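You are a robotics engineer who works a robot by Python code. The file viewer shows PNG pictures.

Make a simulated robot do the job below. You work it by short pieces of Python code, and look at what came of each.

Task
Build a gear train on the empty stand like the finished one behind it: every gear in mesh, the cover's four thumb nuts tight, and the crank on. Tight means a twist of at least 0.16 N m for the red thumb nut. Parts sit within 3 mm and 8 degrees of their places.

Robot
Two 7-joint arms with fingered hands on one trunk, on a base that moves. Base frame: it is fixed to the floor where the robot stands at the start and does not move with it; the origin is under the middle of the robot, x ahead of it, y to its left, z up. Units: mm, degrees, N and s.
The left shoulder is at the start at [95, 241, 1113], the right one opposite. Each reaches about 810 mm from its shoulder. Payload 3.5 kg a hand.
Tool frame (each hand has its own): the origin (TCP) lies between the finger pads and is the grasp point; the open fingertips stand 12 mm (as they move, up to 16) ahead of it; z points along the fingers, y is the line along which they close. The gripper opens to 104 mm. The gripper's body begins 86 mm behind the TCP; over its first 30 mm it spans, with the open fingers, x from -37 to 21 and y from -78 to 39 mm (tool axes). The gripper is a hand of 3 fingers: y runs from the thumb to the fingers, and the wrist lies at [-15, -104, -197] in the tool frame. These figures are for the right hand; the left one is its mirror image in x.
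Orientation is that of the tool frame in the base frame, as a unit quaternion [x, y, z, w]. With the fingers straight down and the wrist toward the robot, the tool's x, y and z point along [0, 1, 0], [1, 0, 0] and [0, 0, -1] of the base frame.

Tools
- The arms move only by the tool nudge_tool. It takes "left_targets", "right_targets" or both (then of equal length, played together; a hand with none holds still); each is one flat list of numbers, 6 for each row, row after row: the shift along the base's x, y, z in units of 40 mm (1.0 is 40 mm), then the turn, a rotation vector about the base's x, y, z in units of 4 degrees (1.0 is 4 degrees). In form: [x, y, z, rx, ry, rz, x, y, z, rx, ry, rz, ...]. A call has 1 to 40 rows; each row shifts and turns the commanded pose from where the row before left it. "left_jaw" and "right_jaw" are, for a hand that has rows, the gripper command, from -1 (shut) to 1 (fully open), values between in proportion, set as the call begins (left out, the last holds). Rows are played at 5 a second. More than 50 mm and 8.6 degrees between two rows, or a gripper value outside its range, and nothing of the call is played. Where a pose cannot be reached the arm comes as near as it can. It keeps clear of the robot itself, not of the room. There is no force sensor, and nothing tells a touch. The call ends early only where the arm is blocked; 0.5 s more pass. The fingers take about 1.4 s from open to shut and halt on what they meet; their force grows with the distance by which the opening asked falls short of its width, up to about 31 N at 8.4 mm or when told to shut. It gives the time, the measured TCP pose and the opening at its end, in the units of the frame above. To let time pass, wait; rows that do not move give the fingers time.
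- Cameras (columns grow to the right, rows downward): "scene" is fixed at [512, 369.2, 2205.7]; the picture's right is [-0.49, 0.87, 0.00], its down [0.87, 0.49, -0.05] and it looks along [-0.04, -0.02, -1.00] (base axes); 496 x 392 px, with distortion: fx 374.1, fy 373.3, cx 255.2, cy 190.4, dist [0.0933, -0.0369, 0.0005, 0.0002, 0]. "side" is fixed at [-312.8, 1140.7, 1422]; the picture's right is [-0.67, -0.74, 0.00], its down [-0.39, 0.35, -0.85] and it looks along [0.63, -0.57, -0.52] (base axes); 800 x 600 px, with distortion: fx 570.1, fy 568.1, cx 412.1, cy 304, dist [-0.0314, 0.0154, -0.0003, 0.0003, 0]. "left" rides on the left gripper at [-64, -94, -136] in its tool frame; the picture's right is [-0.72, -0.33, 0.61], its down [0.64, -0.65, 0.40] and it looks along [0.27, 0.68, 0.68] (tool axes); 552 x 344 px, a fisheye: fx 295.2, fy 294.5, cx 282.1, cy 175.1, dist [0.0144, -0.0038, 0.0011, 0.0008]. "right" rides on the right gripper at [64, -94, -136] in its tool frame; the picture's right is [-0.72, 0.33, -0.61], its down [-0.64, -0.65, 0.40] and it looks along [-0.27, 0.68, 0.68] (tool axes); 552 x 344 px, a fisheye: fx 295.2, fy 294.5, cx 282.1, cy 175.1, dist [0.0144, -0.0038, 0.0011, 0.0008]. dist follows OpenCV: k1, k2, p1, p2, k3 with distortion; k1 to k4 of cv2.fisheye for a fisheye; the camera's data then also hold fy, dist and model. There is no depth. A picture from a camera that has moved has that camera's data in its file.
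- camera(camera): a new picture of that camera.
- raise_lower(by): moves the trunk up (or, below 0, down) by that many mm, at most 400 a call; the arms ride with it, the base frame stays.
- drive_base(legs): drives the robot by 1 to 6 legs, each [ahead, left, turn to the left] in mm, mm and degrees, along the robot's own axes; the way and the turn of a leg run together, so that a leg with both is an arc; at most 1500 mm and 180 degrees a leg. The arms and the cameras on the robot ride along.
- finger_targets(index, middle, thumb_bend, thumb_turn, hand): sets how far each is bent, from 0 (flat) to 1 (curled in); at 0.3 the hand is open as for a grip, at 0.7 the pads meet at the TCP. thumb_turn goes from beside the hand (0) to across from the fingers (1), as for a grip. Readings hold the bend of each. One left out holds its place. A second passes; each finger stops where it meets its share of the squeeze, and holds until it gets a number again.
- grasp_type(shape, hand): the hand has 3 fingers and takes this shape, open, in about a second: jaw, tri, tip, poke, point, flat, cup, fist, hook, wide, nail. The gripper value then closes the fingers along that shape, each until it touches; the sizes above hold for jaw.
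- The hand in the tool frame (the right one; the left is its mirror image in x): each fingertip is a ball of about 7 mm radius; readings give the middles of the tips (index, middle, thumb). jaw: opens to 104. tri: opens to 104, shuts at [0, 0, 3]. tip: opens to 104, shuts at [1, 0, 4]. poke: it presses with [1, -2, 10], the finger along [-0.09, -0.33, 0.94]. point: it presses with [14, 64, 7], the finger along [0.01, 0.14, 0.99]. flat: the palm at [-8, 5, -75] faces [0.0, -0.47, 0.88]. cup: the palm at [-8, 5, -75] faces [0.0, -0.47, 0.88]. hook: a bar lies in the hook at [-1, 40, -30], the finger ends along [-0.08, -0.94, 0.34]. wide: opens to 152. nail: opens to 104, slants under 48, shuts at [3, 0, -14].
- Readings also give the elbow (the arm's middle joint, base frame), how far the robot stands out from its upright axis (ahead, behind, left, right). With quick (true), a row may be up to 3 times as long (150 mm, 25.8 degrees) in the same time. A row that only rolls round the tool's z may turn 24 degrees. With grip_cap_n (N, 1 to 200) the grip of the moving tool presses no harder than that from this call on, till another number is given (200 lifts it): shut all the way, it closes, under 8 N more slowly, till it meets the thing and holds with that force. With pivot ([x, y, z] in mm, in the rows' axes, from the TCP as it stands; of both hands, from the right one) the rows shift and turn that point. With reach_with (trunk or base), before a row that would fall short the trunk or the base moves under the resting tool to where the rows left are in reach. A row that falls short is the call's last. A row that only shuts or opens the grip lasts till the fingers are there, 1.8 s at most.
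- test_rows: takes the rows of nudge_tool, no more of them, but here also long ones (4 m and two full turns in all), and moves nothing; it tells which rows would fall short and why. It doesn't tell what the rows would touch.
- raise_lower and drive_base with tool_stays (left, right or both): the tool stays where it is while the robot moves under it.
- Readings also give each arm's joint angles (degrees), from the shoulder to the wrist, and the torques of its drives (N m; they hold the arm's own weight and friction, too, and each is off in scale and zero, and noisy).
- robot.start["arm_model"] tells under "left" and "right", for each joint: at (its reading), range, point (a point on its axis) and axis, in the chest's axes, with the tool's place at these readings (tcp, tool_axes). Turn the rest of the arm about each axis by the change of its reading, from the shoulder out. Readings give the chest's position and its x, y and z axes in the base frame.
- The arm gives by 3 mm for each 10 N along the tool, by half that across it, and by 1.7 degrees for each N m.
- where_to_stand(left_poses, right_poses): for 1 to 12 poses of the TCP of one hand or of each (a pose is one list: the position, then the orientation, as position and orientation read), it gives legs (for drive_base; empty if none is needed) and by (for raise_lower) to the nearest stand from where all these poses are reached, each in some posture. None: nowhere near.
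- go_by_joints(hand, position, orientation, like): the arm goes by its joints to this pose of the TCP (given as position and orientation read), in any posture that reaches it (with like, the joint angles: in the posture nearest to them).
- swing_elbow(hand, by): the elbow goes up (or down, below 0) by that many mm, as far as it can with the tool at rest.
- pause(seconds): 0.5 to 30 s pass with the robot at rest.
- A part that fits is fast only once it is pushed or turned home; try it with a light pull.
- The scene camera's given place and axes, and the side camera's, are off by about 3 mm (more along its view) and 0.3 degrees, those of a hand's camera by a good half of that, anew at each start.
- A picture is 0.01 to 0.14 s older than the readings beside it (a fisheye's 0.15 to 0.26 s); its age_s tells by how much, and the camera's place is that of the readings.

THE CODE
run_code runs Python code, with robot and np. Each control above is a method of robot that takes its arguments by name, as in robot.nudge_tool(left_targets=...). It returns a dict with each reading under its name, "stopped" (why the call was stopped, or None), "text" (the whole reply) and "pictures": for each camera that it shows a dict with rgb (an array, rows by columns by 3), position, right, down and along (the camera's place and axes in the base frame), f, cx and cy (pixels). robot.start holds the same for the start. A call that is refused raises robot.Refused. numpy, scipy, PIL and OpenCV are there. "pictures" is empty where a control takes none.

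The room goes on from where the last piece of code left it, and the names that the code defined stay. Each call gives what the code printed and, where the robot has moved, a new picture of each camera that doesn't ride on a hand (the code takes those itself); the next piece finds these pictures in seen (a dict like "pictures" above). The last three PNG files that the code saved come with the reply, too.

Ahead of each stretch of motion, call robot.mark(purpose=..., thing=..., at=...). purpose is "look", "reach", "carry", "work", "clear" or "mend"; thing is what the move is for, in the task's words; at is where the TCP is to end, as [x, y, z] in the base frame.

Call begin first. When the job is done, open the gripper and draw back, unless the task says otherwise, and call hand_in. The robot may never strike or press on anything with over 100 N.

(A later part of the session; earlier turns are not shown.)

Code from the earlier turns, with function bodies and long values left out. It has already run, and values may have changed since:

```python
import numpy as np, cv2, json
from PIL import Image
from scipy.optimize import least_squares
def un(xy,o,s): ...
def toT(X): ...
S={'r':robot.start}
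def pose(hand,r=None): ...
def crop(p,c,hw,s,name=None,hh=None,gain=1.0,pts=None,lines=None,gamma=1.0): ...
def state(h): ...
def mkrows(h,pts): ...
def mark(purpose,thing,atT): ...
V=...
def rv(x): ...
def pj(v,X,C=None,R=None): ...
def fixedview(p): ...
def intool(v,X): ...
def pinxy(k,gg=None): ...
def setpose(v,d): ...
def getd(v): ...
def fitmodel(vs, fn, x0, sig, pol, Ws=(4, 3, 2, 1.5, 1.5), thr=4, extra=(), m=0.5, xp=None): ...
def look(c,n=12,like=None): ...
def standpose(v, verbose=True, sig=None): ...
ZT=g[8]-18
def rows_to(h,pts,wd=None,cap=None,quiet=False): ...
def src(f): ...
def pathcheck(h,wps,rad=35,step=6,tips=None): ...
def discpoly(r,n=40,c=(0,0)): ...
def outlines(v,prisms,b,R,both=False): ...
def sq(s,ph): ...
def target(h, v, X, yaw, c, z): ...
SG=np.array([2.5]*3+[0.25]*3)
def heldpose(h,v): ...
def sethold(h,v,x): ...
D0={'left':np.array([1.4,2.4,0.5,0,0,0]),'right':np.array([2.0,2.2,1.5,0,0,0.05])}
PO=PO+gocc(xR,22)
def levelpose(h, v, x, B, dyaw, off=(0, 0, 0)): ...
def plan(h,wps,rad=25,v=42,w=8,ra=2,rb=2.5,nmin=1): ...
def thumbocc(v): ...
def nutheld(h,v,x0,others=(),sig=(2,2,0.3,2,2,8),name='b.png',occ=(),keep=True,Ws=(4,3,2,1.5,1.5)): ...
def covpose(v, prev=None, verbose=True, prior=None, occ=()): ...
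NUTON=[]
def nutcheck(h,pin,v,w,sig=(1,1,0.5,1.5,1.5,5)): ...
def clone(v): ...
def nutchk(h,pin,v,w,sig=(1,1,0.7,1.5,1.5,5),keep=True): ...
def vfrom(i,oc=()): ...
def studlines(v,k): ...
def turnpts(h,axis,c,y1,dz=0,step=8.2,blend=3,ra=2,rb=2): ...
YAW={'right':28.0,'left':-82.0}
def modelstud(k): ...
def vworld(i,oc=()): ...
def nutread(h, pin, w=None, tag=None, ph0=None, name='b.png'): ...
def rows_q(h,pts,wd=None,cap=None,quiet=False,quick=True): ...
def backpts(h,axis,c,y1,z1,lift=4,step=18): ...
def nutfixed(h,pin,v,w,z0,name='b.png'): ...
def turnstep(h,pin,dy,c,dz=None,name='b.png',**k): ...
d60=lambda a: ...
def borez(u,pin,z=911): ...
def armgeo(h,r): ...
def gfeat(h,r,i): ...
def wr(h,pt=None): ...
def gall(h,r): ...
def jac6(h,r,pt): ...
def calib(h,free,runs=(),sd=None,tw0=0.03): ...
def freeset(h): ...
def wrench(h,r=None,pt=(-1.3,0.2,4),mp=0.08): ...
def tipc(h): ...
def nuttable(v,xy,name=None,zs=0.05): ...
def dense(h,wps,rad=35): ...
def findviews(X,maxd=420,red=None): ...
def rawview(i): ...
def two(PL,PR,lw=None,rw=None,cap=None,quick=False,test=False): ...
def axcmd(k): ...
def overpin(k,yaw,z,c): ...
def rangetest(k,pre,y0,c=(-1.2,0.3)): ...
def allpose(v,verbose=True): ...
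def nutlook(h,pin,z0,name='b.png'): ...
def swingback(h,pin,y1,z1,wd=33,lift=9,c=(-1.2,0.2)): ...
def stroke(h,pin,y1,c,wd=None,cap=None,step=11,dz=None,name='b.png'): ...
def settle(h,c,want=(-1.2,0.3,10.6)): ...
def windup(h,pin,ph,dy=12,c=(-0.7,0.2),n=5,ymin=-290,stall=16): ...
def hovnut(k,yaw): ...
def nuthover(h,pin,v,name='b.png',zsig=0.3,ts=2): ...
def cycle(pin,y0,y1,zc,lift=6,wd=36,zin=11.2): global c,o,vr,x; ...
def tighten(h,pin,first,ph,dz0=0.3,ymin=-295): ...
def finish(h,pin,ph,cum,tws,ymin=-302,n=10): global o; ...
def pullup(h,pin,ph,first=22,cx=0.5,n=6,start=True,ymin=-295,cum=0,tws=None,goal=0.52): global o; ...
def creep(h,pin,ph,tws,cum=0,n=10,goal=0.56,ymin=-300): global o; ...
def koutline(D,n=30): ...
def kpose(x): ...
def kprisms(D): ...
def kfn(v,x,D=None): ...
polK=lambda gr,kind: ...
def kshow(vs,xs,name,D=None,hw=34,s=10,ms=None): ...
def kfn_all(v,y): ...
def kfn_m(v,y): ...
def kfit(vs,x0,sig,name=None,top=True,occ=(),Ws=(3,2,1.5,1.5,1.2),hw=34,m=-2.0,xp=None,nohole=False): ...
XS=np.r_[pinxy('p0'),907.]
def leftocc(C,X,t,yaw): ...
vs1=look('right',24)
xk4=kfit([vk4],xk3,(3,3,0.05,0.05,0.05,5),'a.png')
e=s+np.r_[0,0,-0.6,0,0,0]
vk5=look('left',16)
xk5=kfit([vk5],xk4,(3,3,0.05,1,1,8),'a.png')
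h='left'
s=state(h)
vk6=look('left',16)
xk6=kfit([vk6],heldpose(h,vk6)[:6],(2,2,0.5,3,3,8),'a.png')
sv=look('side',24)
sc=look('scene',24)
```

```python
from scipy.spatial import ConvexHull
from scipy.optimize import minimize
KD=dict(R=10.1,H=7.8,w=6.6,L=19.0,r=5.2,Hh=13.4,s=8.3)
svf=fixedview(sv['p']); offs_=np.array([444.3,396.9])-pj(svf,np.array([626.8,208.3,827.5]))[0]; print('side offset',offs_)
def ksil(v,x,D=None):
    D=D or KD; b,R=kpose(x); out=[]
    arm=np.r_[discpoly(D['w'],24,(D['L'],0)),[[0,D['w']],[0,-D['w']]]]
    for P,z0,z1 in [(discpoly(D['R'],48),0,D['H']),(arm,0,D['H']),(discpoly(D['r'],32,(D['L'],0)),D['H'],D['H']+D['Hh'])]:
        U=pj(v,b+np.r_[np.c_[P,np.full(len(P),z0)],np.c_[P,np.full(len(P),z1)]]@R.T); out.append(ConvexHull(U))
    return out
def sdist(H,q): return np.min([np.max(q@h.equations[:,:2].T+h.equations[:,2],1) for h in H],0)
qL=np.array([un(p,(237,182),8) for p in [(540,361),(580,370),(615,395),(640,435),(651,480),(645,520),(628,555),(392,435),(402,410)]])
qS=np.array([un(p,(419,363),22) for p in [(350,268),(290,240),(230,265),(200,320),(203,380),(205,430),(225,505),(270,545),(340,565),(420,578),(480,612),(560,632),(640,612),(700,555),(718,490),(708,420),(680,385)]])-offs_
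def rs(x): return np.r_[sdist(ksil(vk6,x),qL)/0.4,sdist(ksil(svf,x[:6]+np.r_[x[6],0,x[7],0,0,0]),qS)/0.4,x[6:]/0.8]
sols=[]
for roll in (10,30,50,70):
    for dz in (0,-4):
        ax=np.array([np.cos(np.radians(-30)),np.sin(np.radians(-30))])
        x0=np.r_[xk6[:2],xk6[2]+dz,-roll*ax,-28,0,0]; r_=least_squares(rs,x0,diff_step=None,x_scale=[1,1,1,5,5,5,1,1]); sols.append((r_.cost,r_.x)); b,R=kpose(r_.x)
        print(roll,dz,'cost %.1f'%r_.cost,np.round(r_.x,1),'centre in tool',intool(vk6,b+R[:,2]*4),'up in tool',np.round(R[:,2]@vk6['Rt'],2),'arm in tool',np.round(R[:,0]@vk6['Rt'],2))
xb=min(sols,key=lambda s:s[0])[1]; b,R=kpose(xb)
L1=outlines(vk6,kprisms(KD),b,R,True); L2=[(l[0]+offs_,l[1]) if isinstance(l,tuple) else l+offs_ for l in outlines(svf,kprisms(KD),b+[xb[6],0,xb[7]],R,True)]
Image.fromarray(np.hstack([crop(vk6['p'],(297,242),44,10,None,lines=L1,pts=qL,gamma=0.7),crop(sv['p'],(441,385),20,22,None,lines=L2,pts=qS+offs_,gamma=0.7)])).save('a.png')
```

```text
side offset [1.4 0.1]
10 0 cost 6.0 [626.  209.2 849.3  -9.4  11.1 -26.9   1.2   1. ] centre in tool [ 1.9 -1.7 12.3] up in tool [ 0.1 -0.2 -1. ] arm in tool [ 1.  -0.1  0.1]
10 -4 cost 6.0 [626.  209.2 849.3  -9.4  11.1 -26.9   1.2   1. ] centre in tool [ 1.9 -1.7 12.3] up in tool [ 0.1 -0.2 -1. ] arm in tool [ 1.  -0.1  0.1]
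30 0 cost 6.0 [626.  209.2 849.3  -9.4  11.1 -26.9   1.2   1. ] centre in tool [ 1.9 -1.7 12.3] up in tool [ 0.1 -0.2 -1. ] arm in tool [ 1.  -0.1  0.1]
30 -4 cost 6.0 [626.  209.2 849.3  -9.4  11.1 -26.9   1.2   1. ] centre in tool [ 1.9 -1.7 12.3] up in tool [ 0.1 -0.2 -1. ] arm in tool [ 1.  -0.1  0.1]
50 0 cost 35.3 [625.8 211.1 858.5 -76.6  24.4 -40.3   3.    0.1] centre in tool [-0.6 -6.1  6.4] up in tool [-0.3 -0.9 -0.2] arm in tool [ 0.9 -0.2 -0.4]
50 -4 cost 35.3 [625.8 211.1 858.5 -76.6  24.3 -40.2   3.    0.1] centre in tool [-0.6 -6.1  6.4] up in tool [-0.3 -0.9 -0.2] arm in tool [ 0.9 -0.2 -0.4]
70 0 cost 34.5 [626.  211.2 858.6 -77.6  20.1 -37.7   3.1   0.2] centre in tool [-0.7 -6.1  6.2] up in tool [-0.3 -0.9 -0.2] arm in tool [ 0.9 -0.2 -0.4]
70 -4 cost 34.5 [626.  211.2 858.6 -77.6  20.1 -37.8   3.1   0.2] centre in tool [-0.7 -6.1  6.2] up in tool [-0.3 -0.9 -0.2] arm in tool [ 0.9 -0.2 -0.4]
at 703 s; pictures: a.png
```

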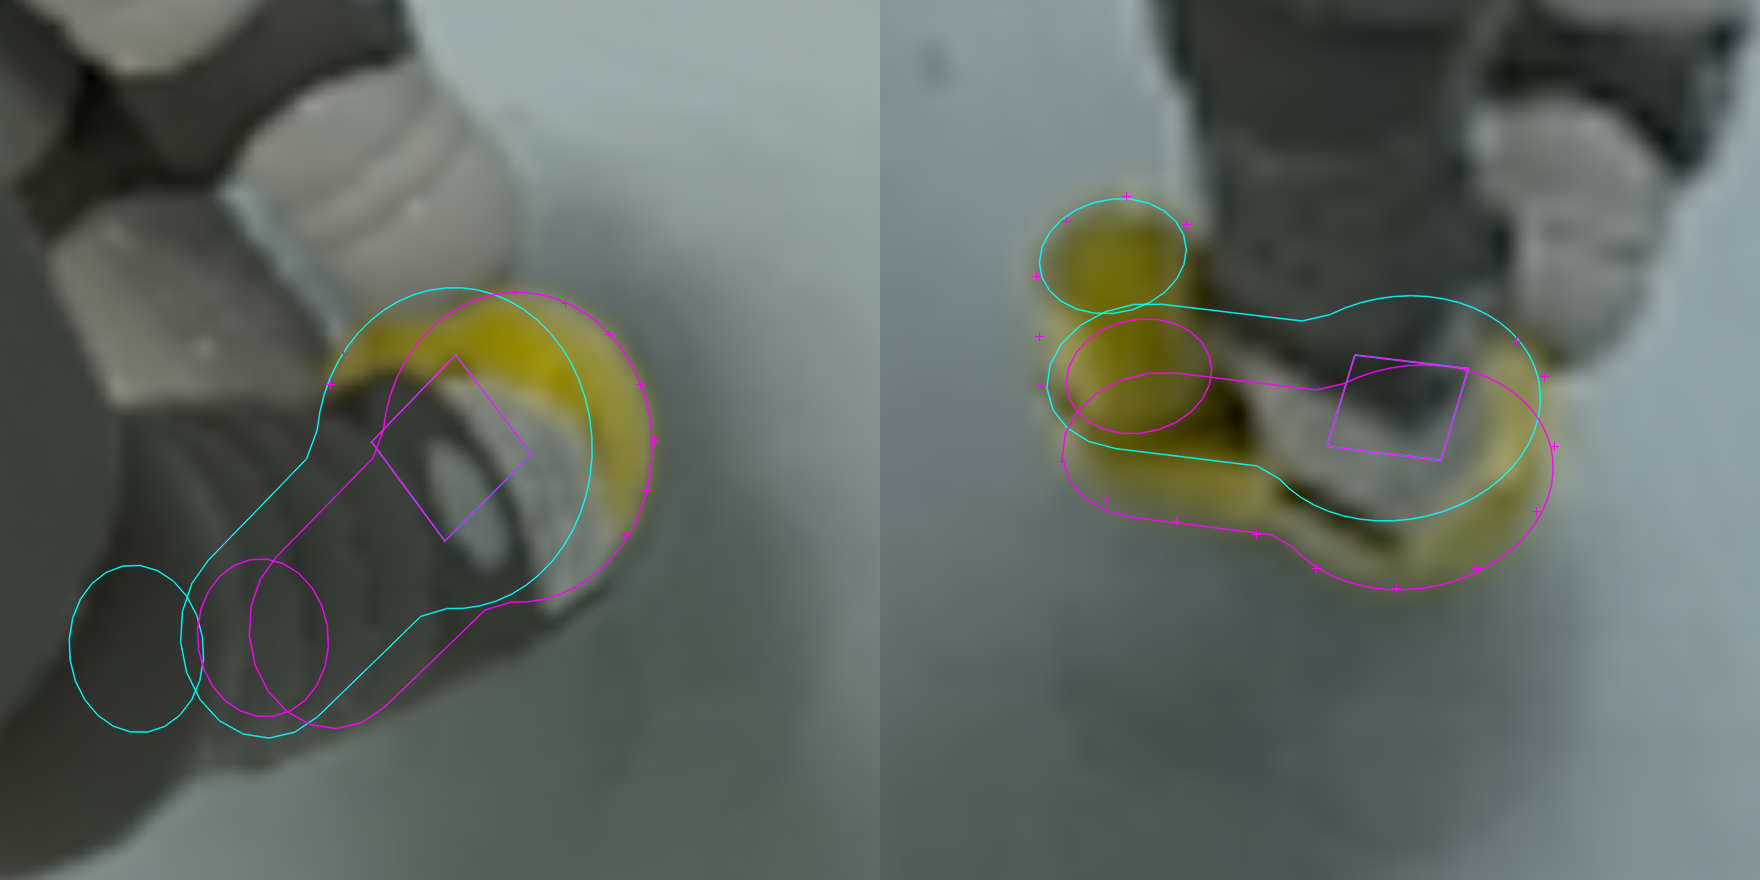

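```python
h='left'; s=state(h); s[3]=YAW[h]
mark('mend','crank',s+np.r_[0,0,-31,0,0,0])
rows_to(h,[s+np.r_[0,0,-d,0,0,0] for d in (4,12,20,26,29,30.5)],quiet=True); w_=wr(h); print(S['r']['left_grip_width'],S['r']['left_fingertips'],toT(pose(h)[0]))
vk7=look('left',16); setpose(vk7,D0['left']); sv=look('side',16)
Image.fromarray(np.hstack([crop(vk7['p'],(297,242),44,10,None,gamma=0.7),crop(sv['p'],(441,395),20,22,None,gamma=0.7)])).save('a.png')
```

```text
F   0.6  -0.2   3.7  M -0.01  0.00 twist  0.03 +- 0.07  e7 -0.09
8.1 [[-5.3, 8.6, 2.4], [11.3, 7.4, 3.9], [-0.1, -11.3, 1.9]] [623.4 206.8 836.8]
at 705 s; pictures: scene, side, a.png
```

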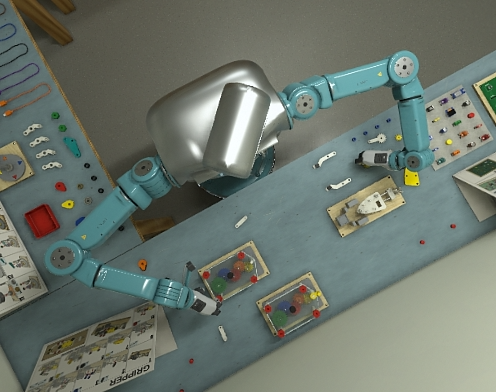

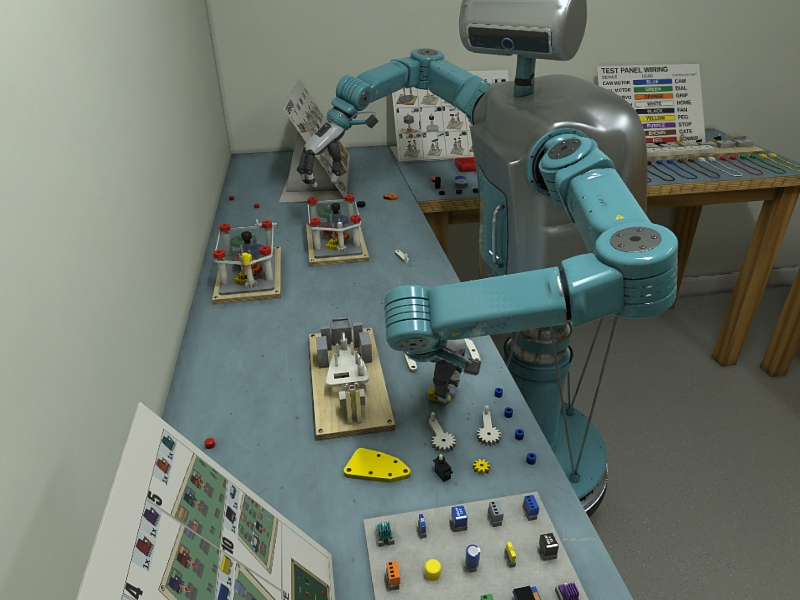

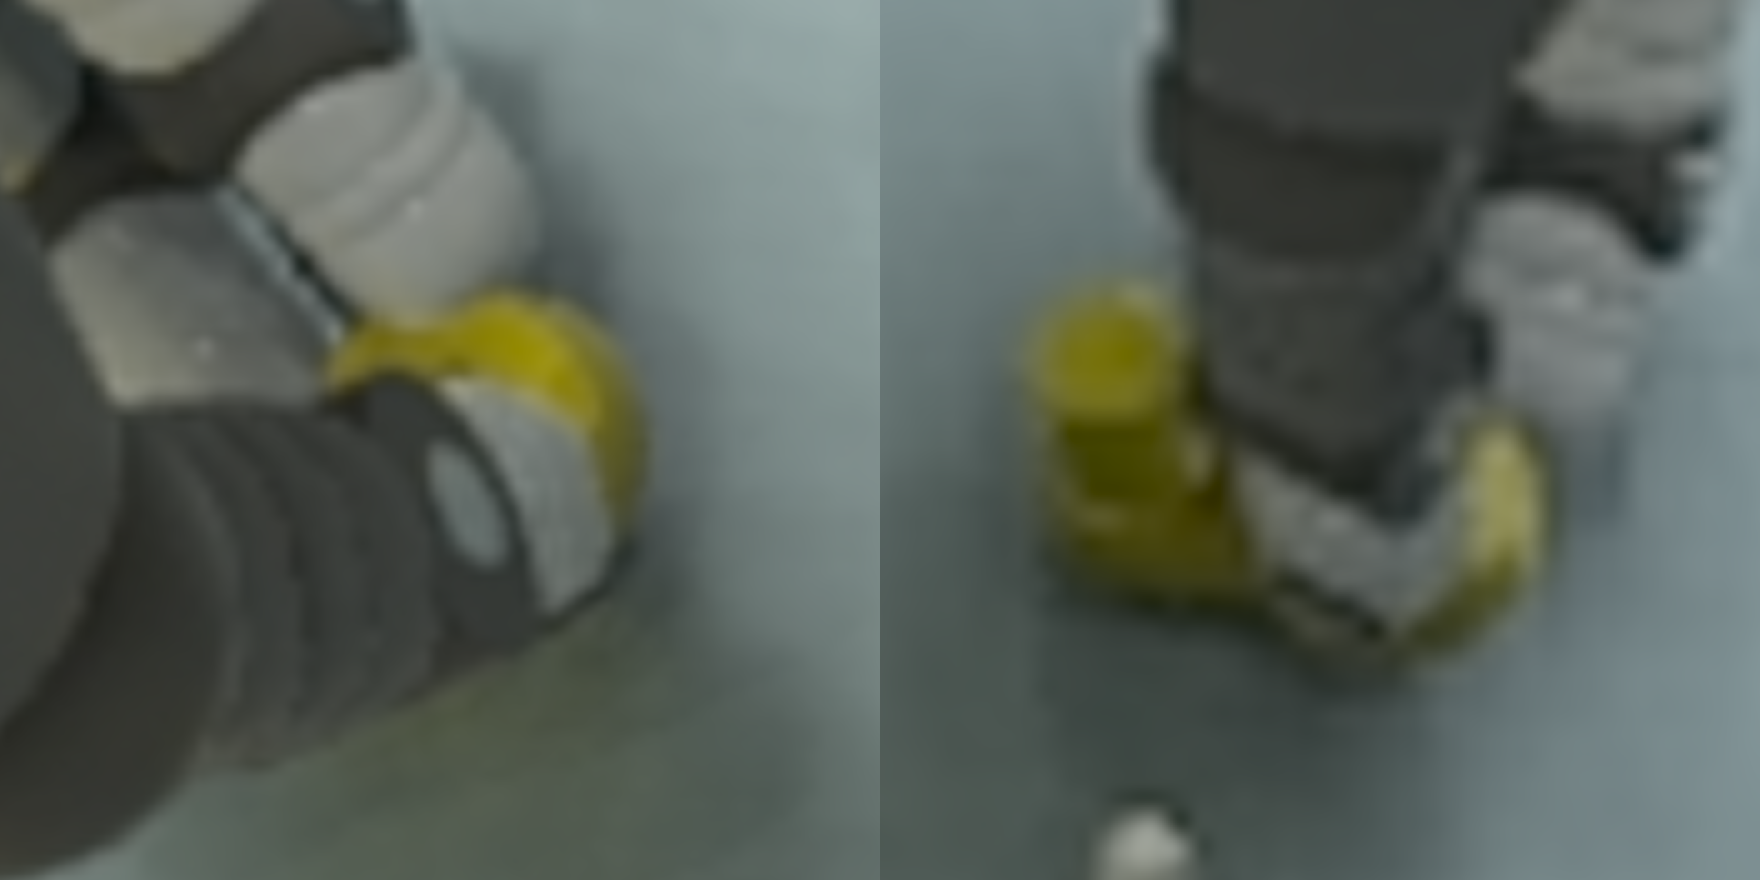

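```python
h='left'; s=state(h); s[3]=YAW[h]
rows_to(h,[s+np.r_[0,0,d,0,0,0] for d in (0.5,1.5,3.5,5.5,6.2)],wd=32,quiet=True); w_=wr(h); print(S['r']['left_grip_width'],S['r']['left_fingertips'],toT(pose(h)[0]))
vk8=look('left',16); setpose(vk8,D0['left']); print(vk8['t'])
xk8=kfit([vk8],np.r_[626.5,209,ZT,0,0,-27],(3,3,0.05,0.05,0.05,8),'a.png',Ws=(5,4,3,2,1.5,1.5,1.2)); xk8_=kfit([vk8],xk8,(3,3,5,0.05,0.05,5))
```

```text
F  -0.1  -0.1  -1.7  M  0.01  0.01 twist -0.01 +- 0.07  e7  0.02
34.6 [[-6.1, 23.2, 4.5], [11.6, 23.1, 3.2], [1.1, -24.6, 3.9]] [623.2 206.5 840.9]
[624.6 208.9 841.4]
crank [626.39 208.01 819.66   0.    -0.   -24.2 ] +- [0.07 0.07 0.05 0.05 0.05 0.63] (57, 0.06) [57] in tool [ 1.91 -0.26 21.74]
crank [626.4  207.43 818.92   0.    -0.   -24.09] +- [0.07 0.58 0.75 0.05 0.05 0.65] (57, 0.07) [57] in tool [ 2.23  0.22 22.49]
at 707 s; pictures: scene, side, a.png
```

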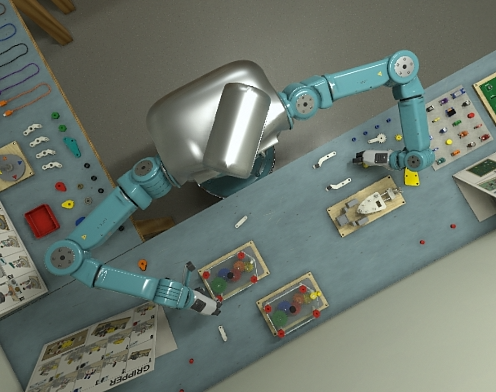

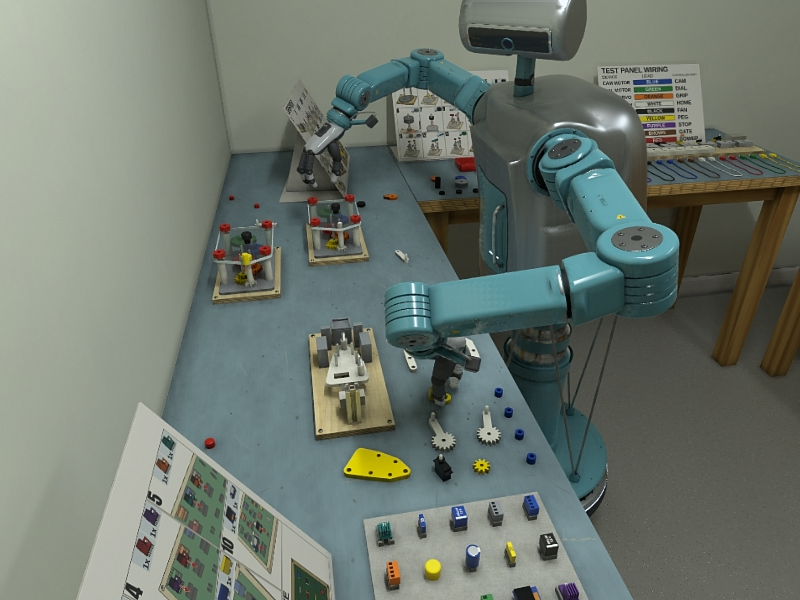

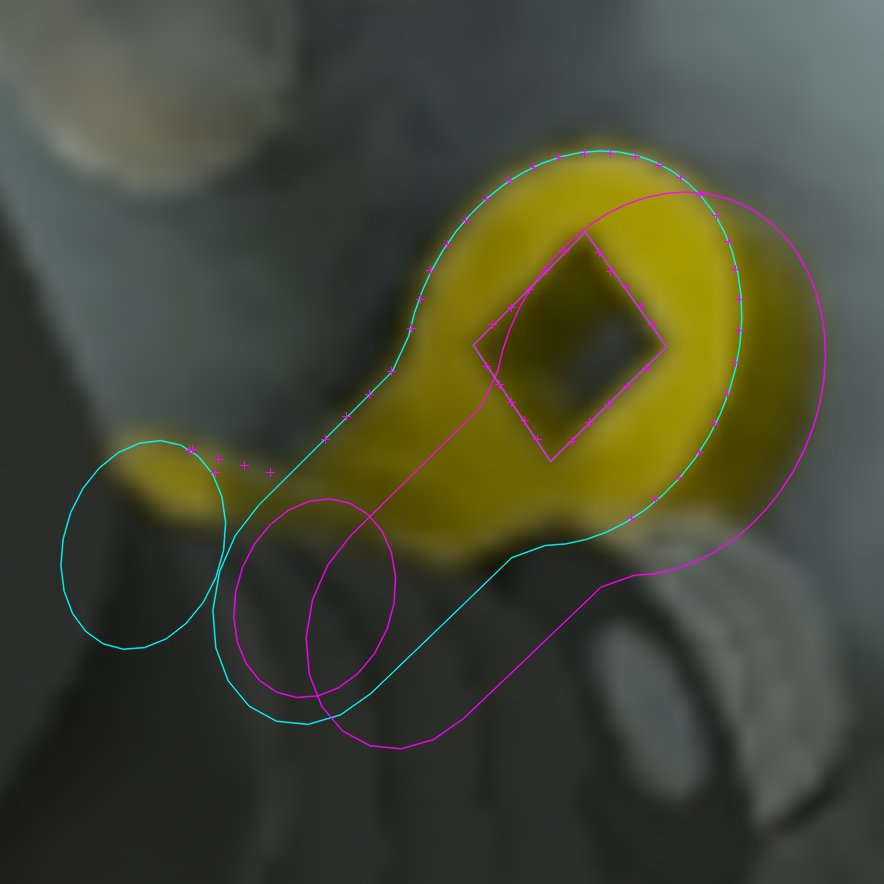

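```python
h='left'; b,R=kpose(xk8); XH=b+R@[KD['L'],0,0]
tl=target(h,vk8,XH,-123,(2.0,-0.5),ZT+21.8); print(tl,state(h))
mark('reach','crank',np.array(tl))
rows_to(h,plan(h,[tl],v=10,nmin=4),wd=26,quiet=True); wr(h); print(S['r']['left_grip_width'],S['r']['left_fingertips'])
vk9=look('left',16); setpose(vk9,D0['left']); print(vk9['t'])
xk9=kfit([vk9],xk8,(3,3,0.05,0.05,0.05,8),'a.png',Ws=(4,3,2,1.5,1.5,1.2),hw=38); xk9_=kfit([vk9],xk9,(3,3,5,0.05,0.05,5))
b,R=kpose(xk9); print('handle in tool',intool(vk9,b+R@[KD['L'],0,14]))
```

```text
(np.float64(640.4964910450088), np.float64(199.99147800096537), np.float64(844.7267163220889), -123, 0, 0) [ 623.3  208.   844.7 -123.     0.     0. ]
   F   0.3   0.2  -0.3  M -0.00  0.03 twist -0.01 +- 0.07  e7 -0.02
24.3 [[-6.2, 19.0, 4.4], [11.2, 19.9, 4.3], [-0.1, -19.2, 2.9]]
[642.1 201.9 843. ]
crank [626.65 208.02 819.66  -0.    -0.   -24.53] +- [0.06 0.07 0.05 0.05 0.05 0.42] (83, 0.09) [83] in tool [-16.33   3.32  23.31]
crank [626.7  208.52 820.37  -0.    -0.   -24.52] +- [0.07 0.42 0.57 0.05 0.05 0.42] (83, 0.1) [83] in tool [-16.56   2.87  22.6 ]
handle in tool [2.5 0.5 9.3]
at 708 s; pictures: scene, side, a.png
```

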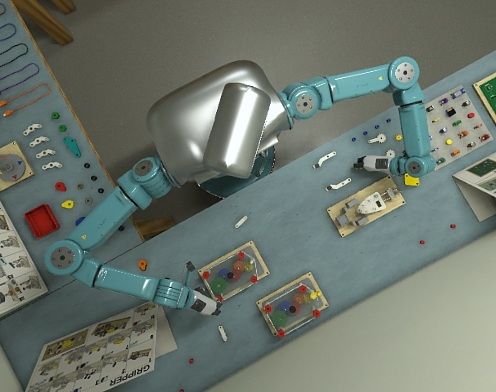

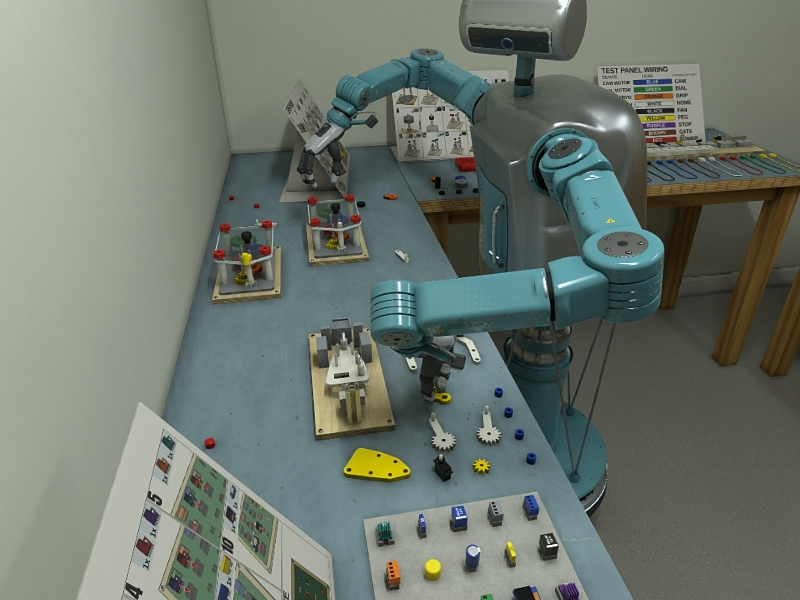

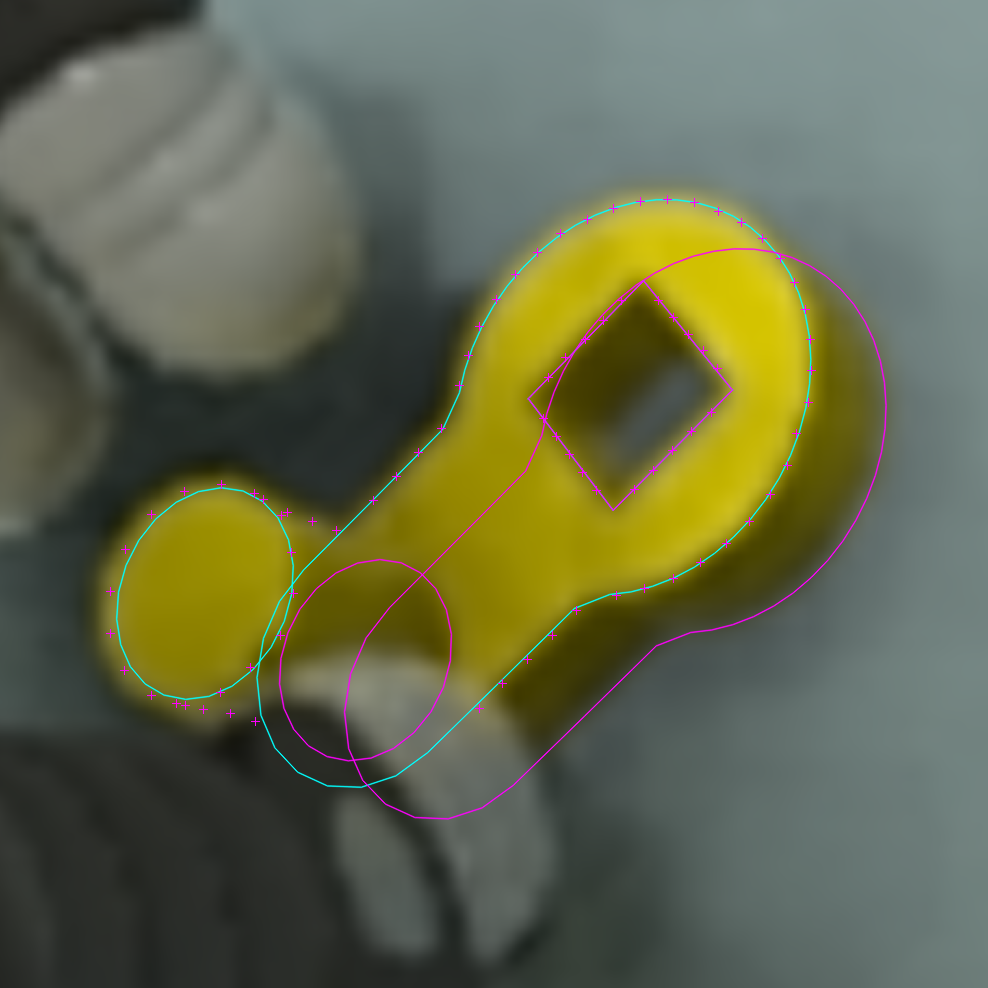

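```python
KD.update(r=5.5,Hh=13.6,L=19.1)
h='left'; s=state(h); s[3]=YAW[h]; e=s+np.r_[0,0,-1.0,0,0,0]
rows_to(h,[e,e,e,e],wd=0,cap=7,quiet=True); wr(h); print(S['r']['left_grip_width'],S['r']['left_fingertips'],tipc(h))
vk10=look('left',16); setpose(vk10,D0['left']); print(vk10['t']); xk10=kfit([vk10],xk9,(3,3,0.3,2,2,8),'a.png',hw=38,Ws=(4,3,2,1.5,1.5,1.2))
```

```text
F   0.3   0.2  -0.2  M -0.01 -0.01 twist  0.02 +- 0.07  e7 -0.02
3.1 [[-6.0, 5.6, 4.3], [11.3, 8.2, 3.9], [-0.3, -8.9, 3.3]] (array([3.5, 1. ]), np.float64(10.599686851893779))
[641.5 201.8 840.7]
crank [626.84 208.93 819.65   0.27  -0.04 -27.84] +- [0.16 0.26 0.29 0.71 0.95 1.04] (61, 0.08) [61] in tool [-16.18   1.96  21.06]
at 710 s; pictures: scene, side, a.png
```

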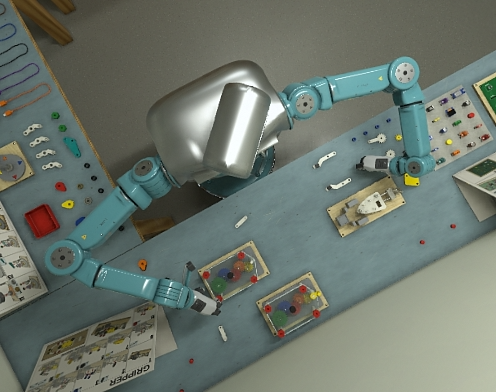

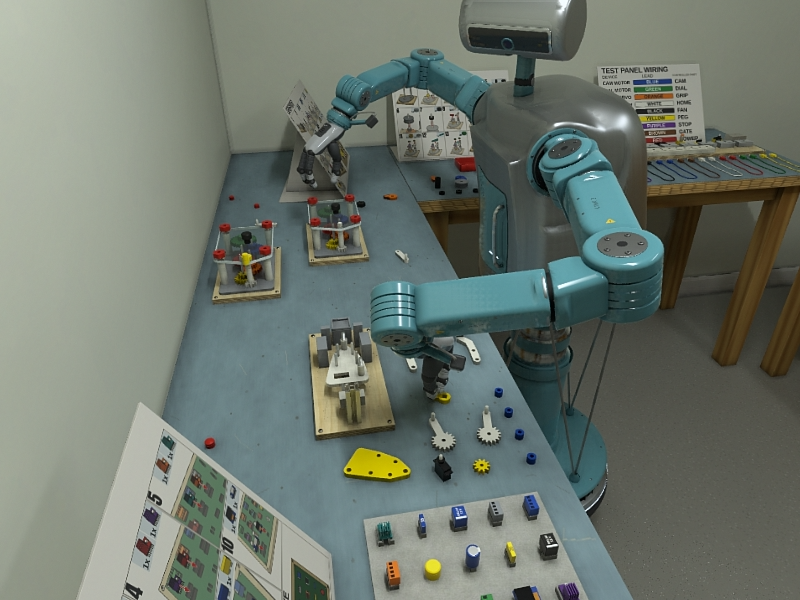

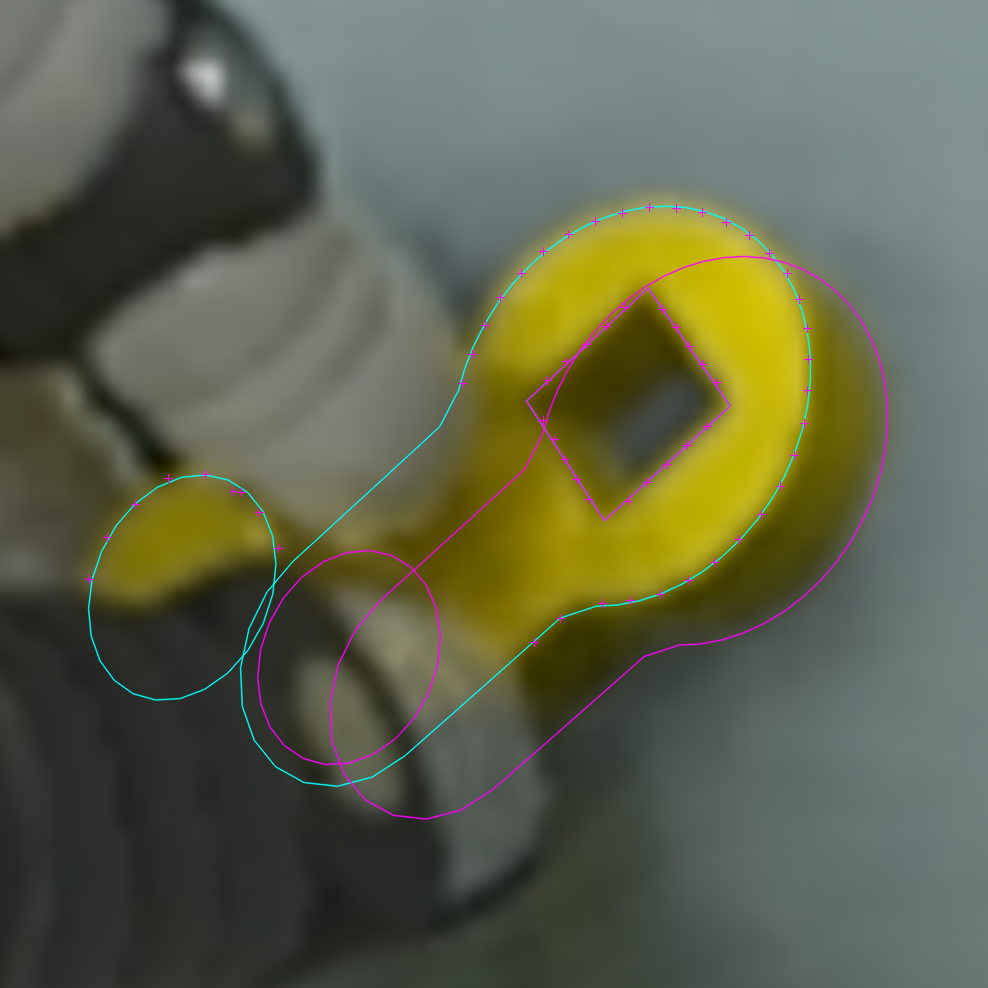

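```python
h='left'; s=state(h); s[3]=YAW[h]; sethold(h,vk10,xk10)
mark('carry','crank',np.r_[XS[:2]+[11,12],920])
rows_to(h,[s+np.r_[0,0,d,0,0,0] for d in (2,8,18,28,34)],quiet=True); wr(h); print(S['r']['left_grip_width'],S['r']['left_fingertips'],tipc(h))
vk11=look('left',16); setpose(vk11,D0['left']); print(vk11['t']); xk11=kfit([vk11],heldpose(h,vk11)[:6],(2,2,0.5,3,3,8),'a.png',hw=38,Ws=(4,3,2,1.5,1.5,1.2),top=False)
sv=look('side',24); crop(sv['p'],(438,385),22,22,'b.png',gamma=0.8)
```

```text
F  -0.1  -0.1  -1.6  M -0.02  0.02 twist  0.02 +- 0.07  e7 -0.03
3.0 [[-6.2, 6.0, 3.8], [11.3, 8.2, 3.9], [-0.3, -8.9, 3.3]] (array([3.3, 1.1]), np.float64(10.668509147637904))
[643.  201.2 875.1]
crank [627.17 205.75 853.8    2.37   0.26 -24.17] +- [0.17 0.33 0.43 0.75 1.   1.12] (76, 0.17) [76] in tool [-15.77   4.76  21.27]
b.png origin (416, 363) scale 22
at 711 s; pictures: scene, side, a.png, b.png
```

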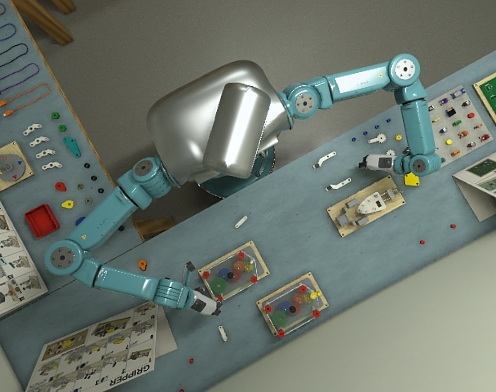

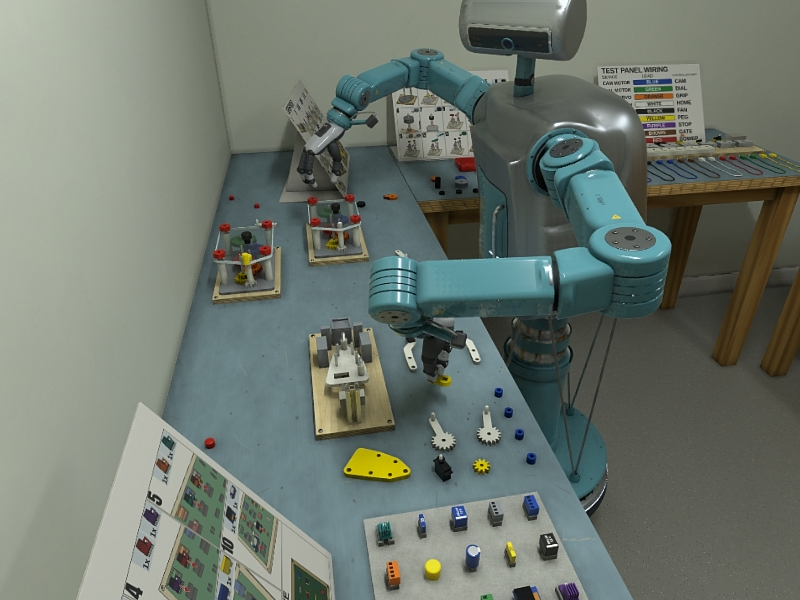

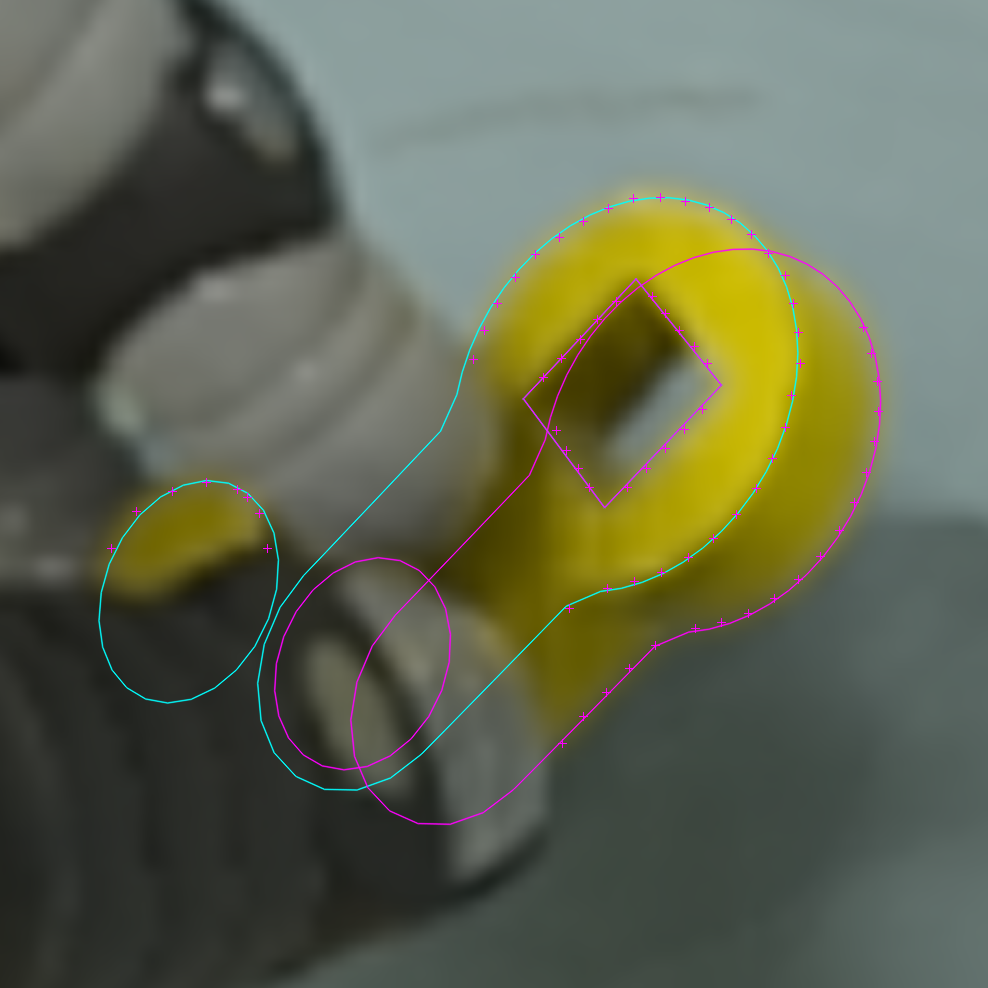

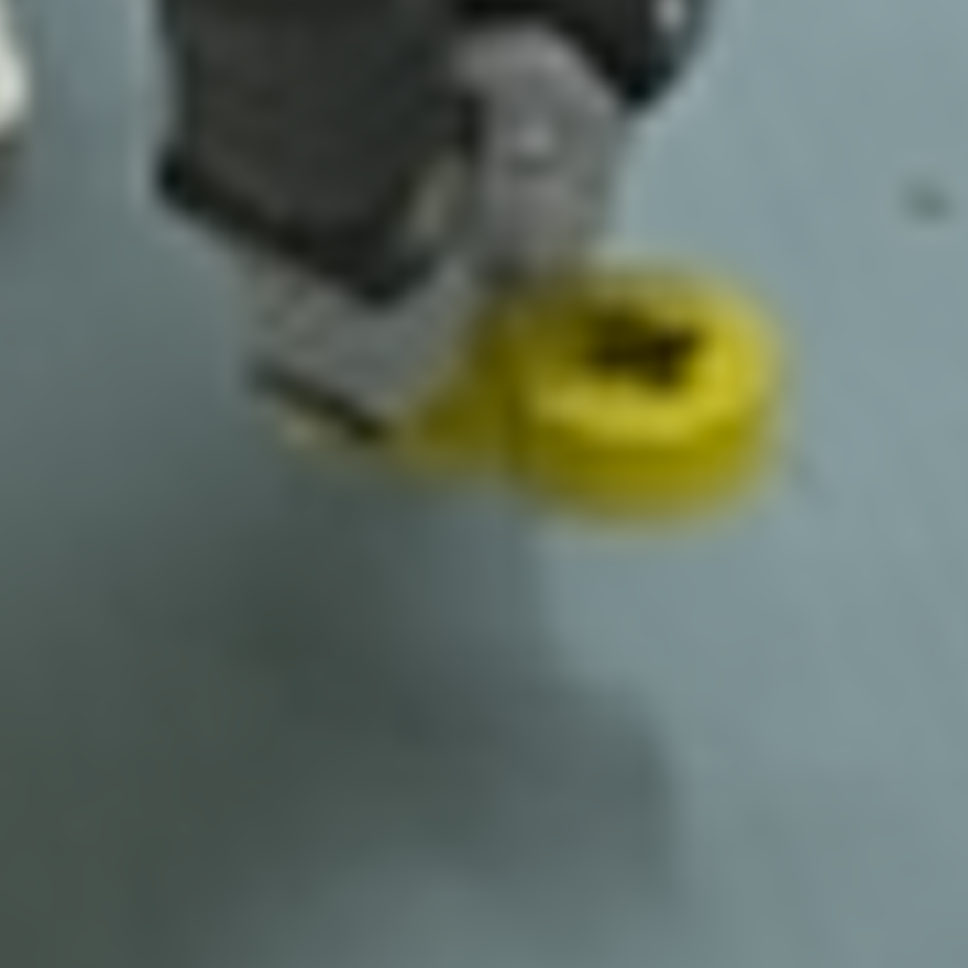

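```python
def sqfn(v,x):
    s_=x[4]; t=np.linspace(-0.3,0.3,7)*s_; X=[];O=[]
    for k in range(4):
        a=np.radians(x[3]+90*k); u=np.array([np.cos(a),np.sin(a),0]); w=np.array([-u[1],u[0],0]); X.append(x[:3]+u*s_/2+t[:,None]*w); O.append(np.tile(u,(7,1)))
    X=np.concatenate(X); O=np.concatenate(O); return X,np.cross([0,0,1.],O),O,np.ones(28,bool),np.zeros(28,int)
polQ=lambda gr,kind:-gr[...,0]
def sqfit(vs,x0,sig,name=None,occ=()):
    x,sd,ms,q=fitmodel(vs,sqfn,x0,sig,polQ,Ws=(2,1.5,1.2,1.2),thr=12,m=-1,extra=list(occ))
    with np.printoptions(precision=2): print('square',x,'+-',sd,q,[len(m[1]) for m in ms])
    if name: Image.fromarray(np.hstack([crop(m[0]['p'],pj(m[0],x[:3])[0],16,22,None,lines=outlines(m[0],[(sq(x[4],x[3]),-10,0)],x[:3],np.eye(3),True),pts=m[2] if len(m[2]) else None) for m in ms])).save(name)
    return x
xq=sqfit([vs1],np.r_[XS[:2],907.2,46.5,7.8],(0.4,0.4,0.3,6,0.4),'a.png')
h='left'; sethold(h,vk11,xk11)
tl=levelpose(h,vk11,xk11,np.r_[XS[:2],922],xq[3]-xk11[5]); print(tl)
wps=[(662,175,925,-118,0,0),(745,-50,958,-85),(tl[0],tl[1]+45,tl[2]+10,tl[3]-3,tl[4],tl[5]),tuple(tl)]
pathcheck(h,wps,rad=40,step=5)
P=plan(h,wps,rad=40,v=36,w=6,ra=3,rb=4); print(len(P),robot.test_rows(left_targets=mkrows(h,P)[0])['text'][:200])
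```

```text
square [ 749.14 -326.73  907.31   48.19    7.85] +- [0.16 0.22 0.24 2.67 0.16] (28, 0.08) [28]
[ 754.8 -314.2  946.2  -50.6   -0.5   -2.3]
left [ 640.  200.  878. -123.    0.    0.] q [  77   83  -70   99  122  -97 -107] e 0.0 elbow [ 435.  325. 1101.] (484.2, 'shaft')
left [ 680.  127.  932. -111.    0.    0.] q [ 83  76 -66 103 124 -92 -82] e 0.0 elbow [ 470.  315. 1099.] (406.7, 'shaft')
left [716.  29. 946. -97.   0.   0.] q [ 87  66 -67 109 117 -79 -55] e 0.0 elbow [ 520.  293. 1092.] (310.0, 'shaft')
left [745. -70. 957. -82.  -0.  -0.] q [ 92  53 -71 112 104 -69 -25] e 0.0 elbow [ 578.  251. 1093.] (221.5, 'shaft')
left [ 751. -175.  957.  -67.   -0.   -1.] q [ 96  37 -77 115  82 -64  11] e 0.0 elbow [ 630.  188. 1101.] (131.6, 'shaft')
left [ 755. -280.  953.  -53.   -0.   -2.] q [ 99  17 -81 108  64 -68  40] e 0.0 elbow [ 670.   90. 1108.] (47.9, 'shaft')
left [ 755. -314.  946.  -51.   -0.   -2.] q [ 99  11 -83 103  61 -69  45] e 0.0 elbow [ 675.   55. 1106.] (27.5, 'shaft')
worst (27.5, 'shaft', array([ 755., -314.,  946.,  -51.,   -0.,   -2.]))
19 every row is in reach
left fingertips at the last pose, as now bent (base frame): [[677.0, 465.0, 939.0], [676.0, 482.0, 940.0], [661.0, 469.0, 940.0]]
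at 711 s; pictures: scene, side, a.png
```

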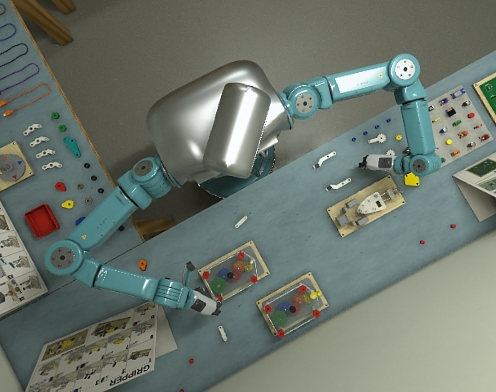

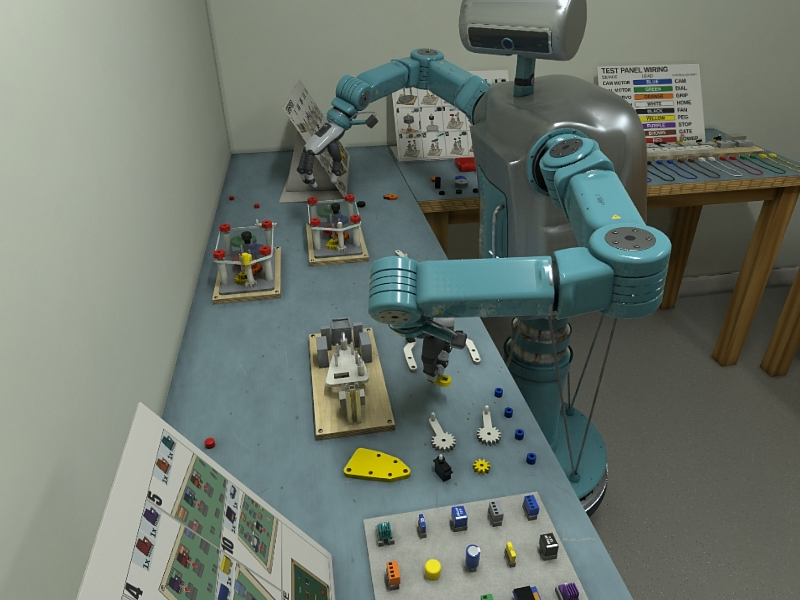

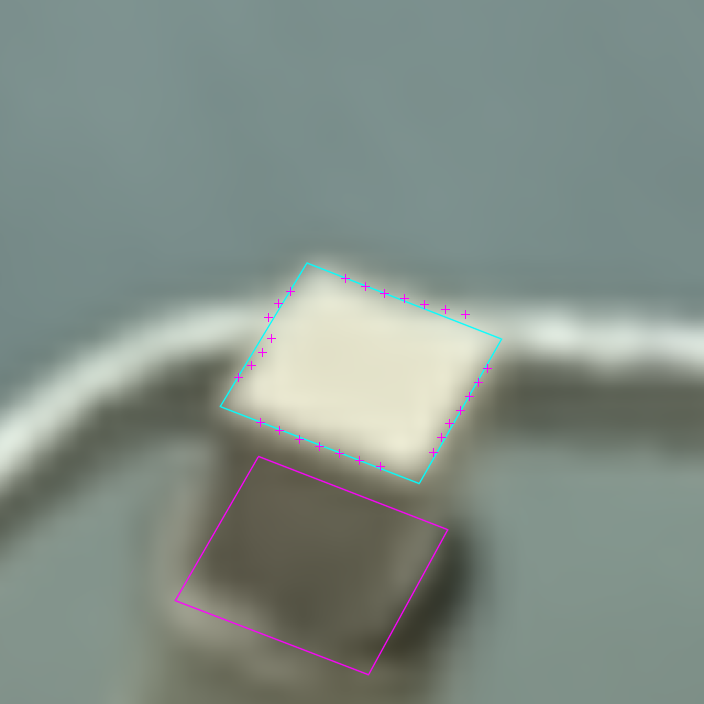

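```python
h='left'; tl=levelpose(h,vk11,xk11,np.r_[XS[:2],922],47-xk11[5])
wps=[(662,175,925,-118,0,0),(745,-50,958,-85),(tl[0],tl[1]+45,tl[2]+10,tl[3]-3,tl[4],tl[5]),tuple(tl)]
P=plan(h,wps,rad=40,v=36,w=6,ra=3,rb=4); mark('carry','crank',np.r_[tl[:2],tl[2]-23])
rows_to(h,P); YAW[h]=tl[3]
NOC=[(np.r_[pinxy(k),900],np.r_[pinxy(k),910],14.5) for k in NUTON]
def standview(h,prev=None,occ=(),n=16):
    u=look(h,n); u['occ']=list(PO)+NOC+list(occ); setpose(u,getd(prev) if prev is not None else D0[h]); standpose(u,sig=SG,verbose=False); allpose(u); return u
KO=[(np.r_[XS[:2],902],np.r_[XS[:2],930],15)]
ul=standview('left',occ=KO); ur=standview('right',vs1,occ=KO)
x1=kfit([ul],heldpose(h,ul)[:6],(2,2,0.5,3,3,8),None,Ws=(4,3,2,1.5,1.5,1.2),top=False)
x2=kfit([ul,ur],x1,(2,2,2,3,3,8),'a.png',hw=38,top=False)
print(S['r']['left_fingertips'])
```

```text
left T [ 755.2 -315.4  942.8] yaw -52.2 tilt [-0.4 -2.3] w 1.9 elb [ 676.6   55.  1113.3] q [101  11 -86 102  63 -66  44]
t 715.5 base T [ 279.8 -208.9] 57.7 chest [ 353.4 -211.8 1122.2] stopped None
  left cmd [ 755.1 -314.4  946.2  -51.8   -0.5   -2.3] err [ 0.1 -1.  -3.4] tips [[-6.2, 6.0, 3.8], [10.8, 6.8, 3.9], [0.0, -9.7, 2.2]]
left all fit [ 2.35  2.56 -0.79 -0.13 -0.11  0.04] +- [0.15 0.17 0.25] n 243 23 87 tcp [ 757.52 -312.81  942.01]
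right all fit [ 1.75  2.06 -0.47  0.09 -0.02  0.03] +- [0.12 0.15 0.21] n 274 161 93 tcp [ 775.88 -499.37  947.63]
crank [ 749.84 -326.09  920.3     1.29   -1.92   49.2 ] +- [0.38 0.24 0.46 1.65 2.03 1.72] (35, 0.11) [35] in tool [-14.8    5.07  21.49]
crank [ 749.06 -325.99  921.35   -1.79    0.53   46.02] +- [0.15 0.14 0.12 1.03 0.86 0.76] (88, 0.18) [37, 51] in tool [-15.32   4.54  20.41]
[[-6.2, 6.0, 3.8], [10.8, 6.8, 3.9], [0.0, -9.7, 2.2]]
at 716 s; pictures: scene, side, a.png
```

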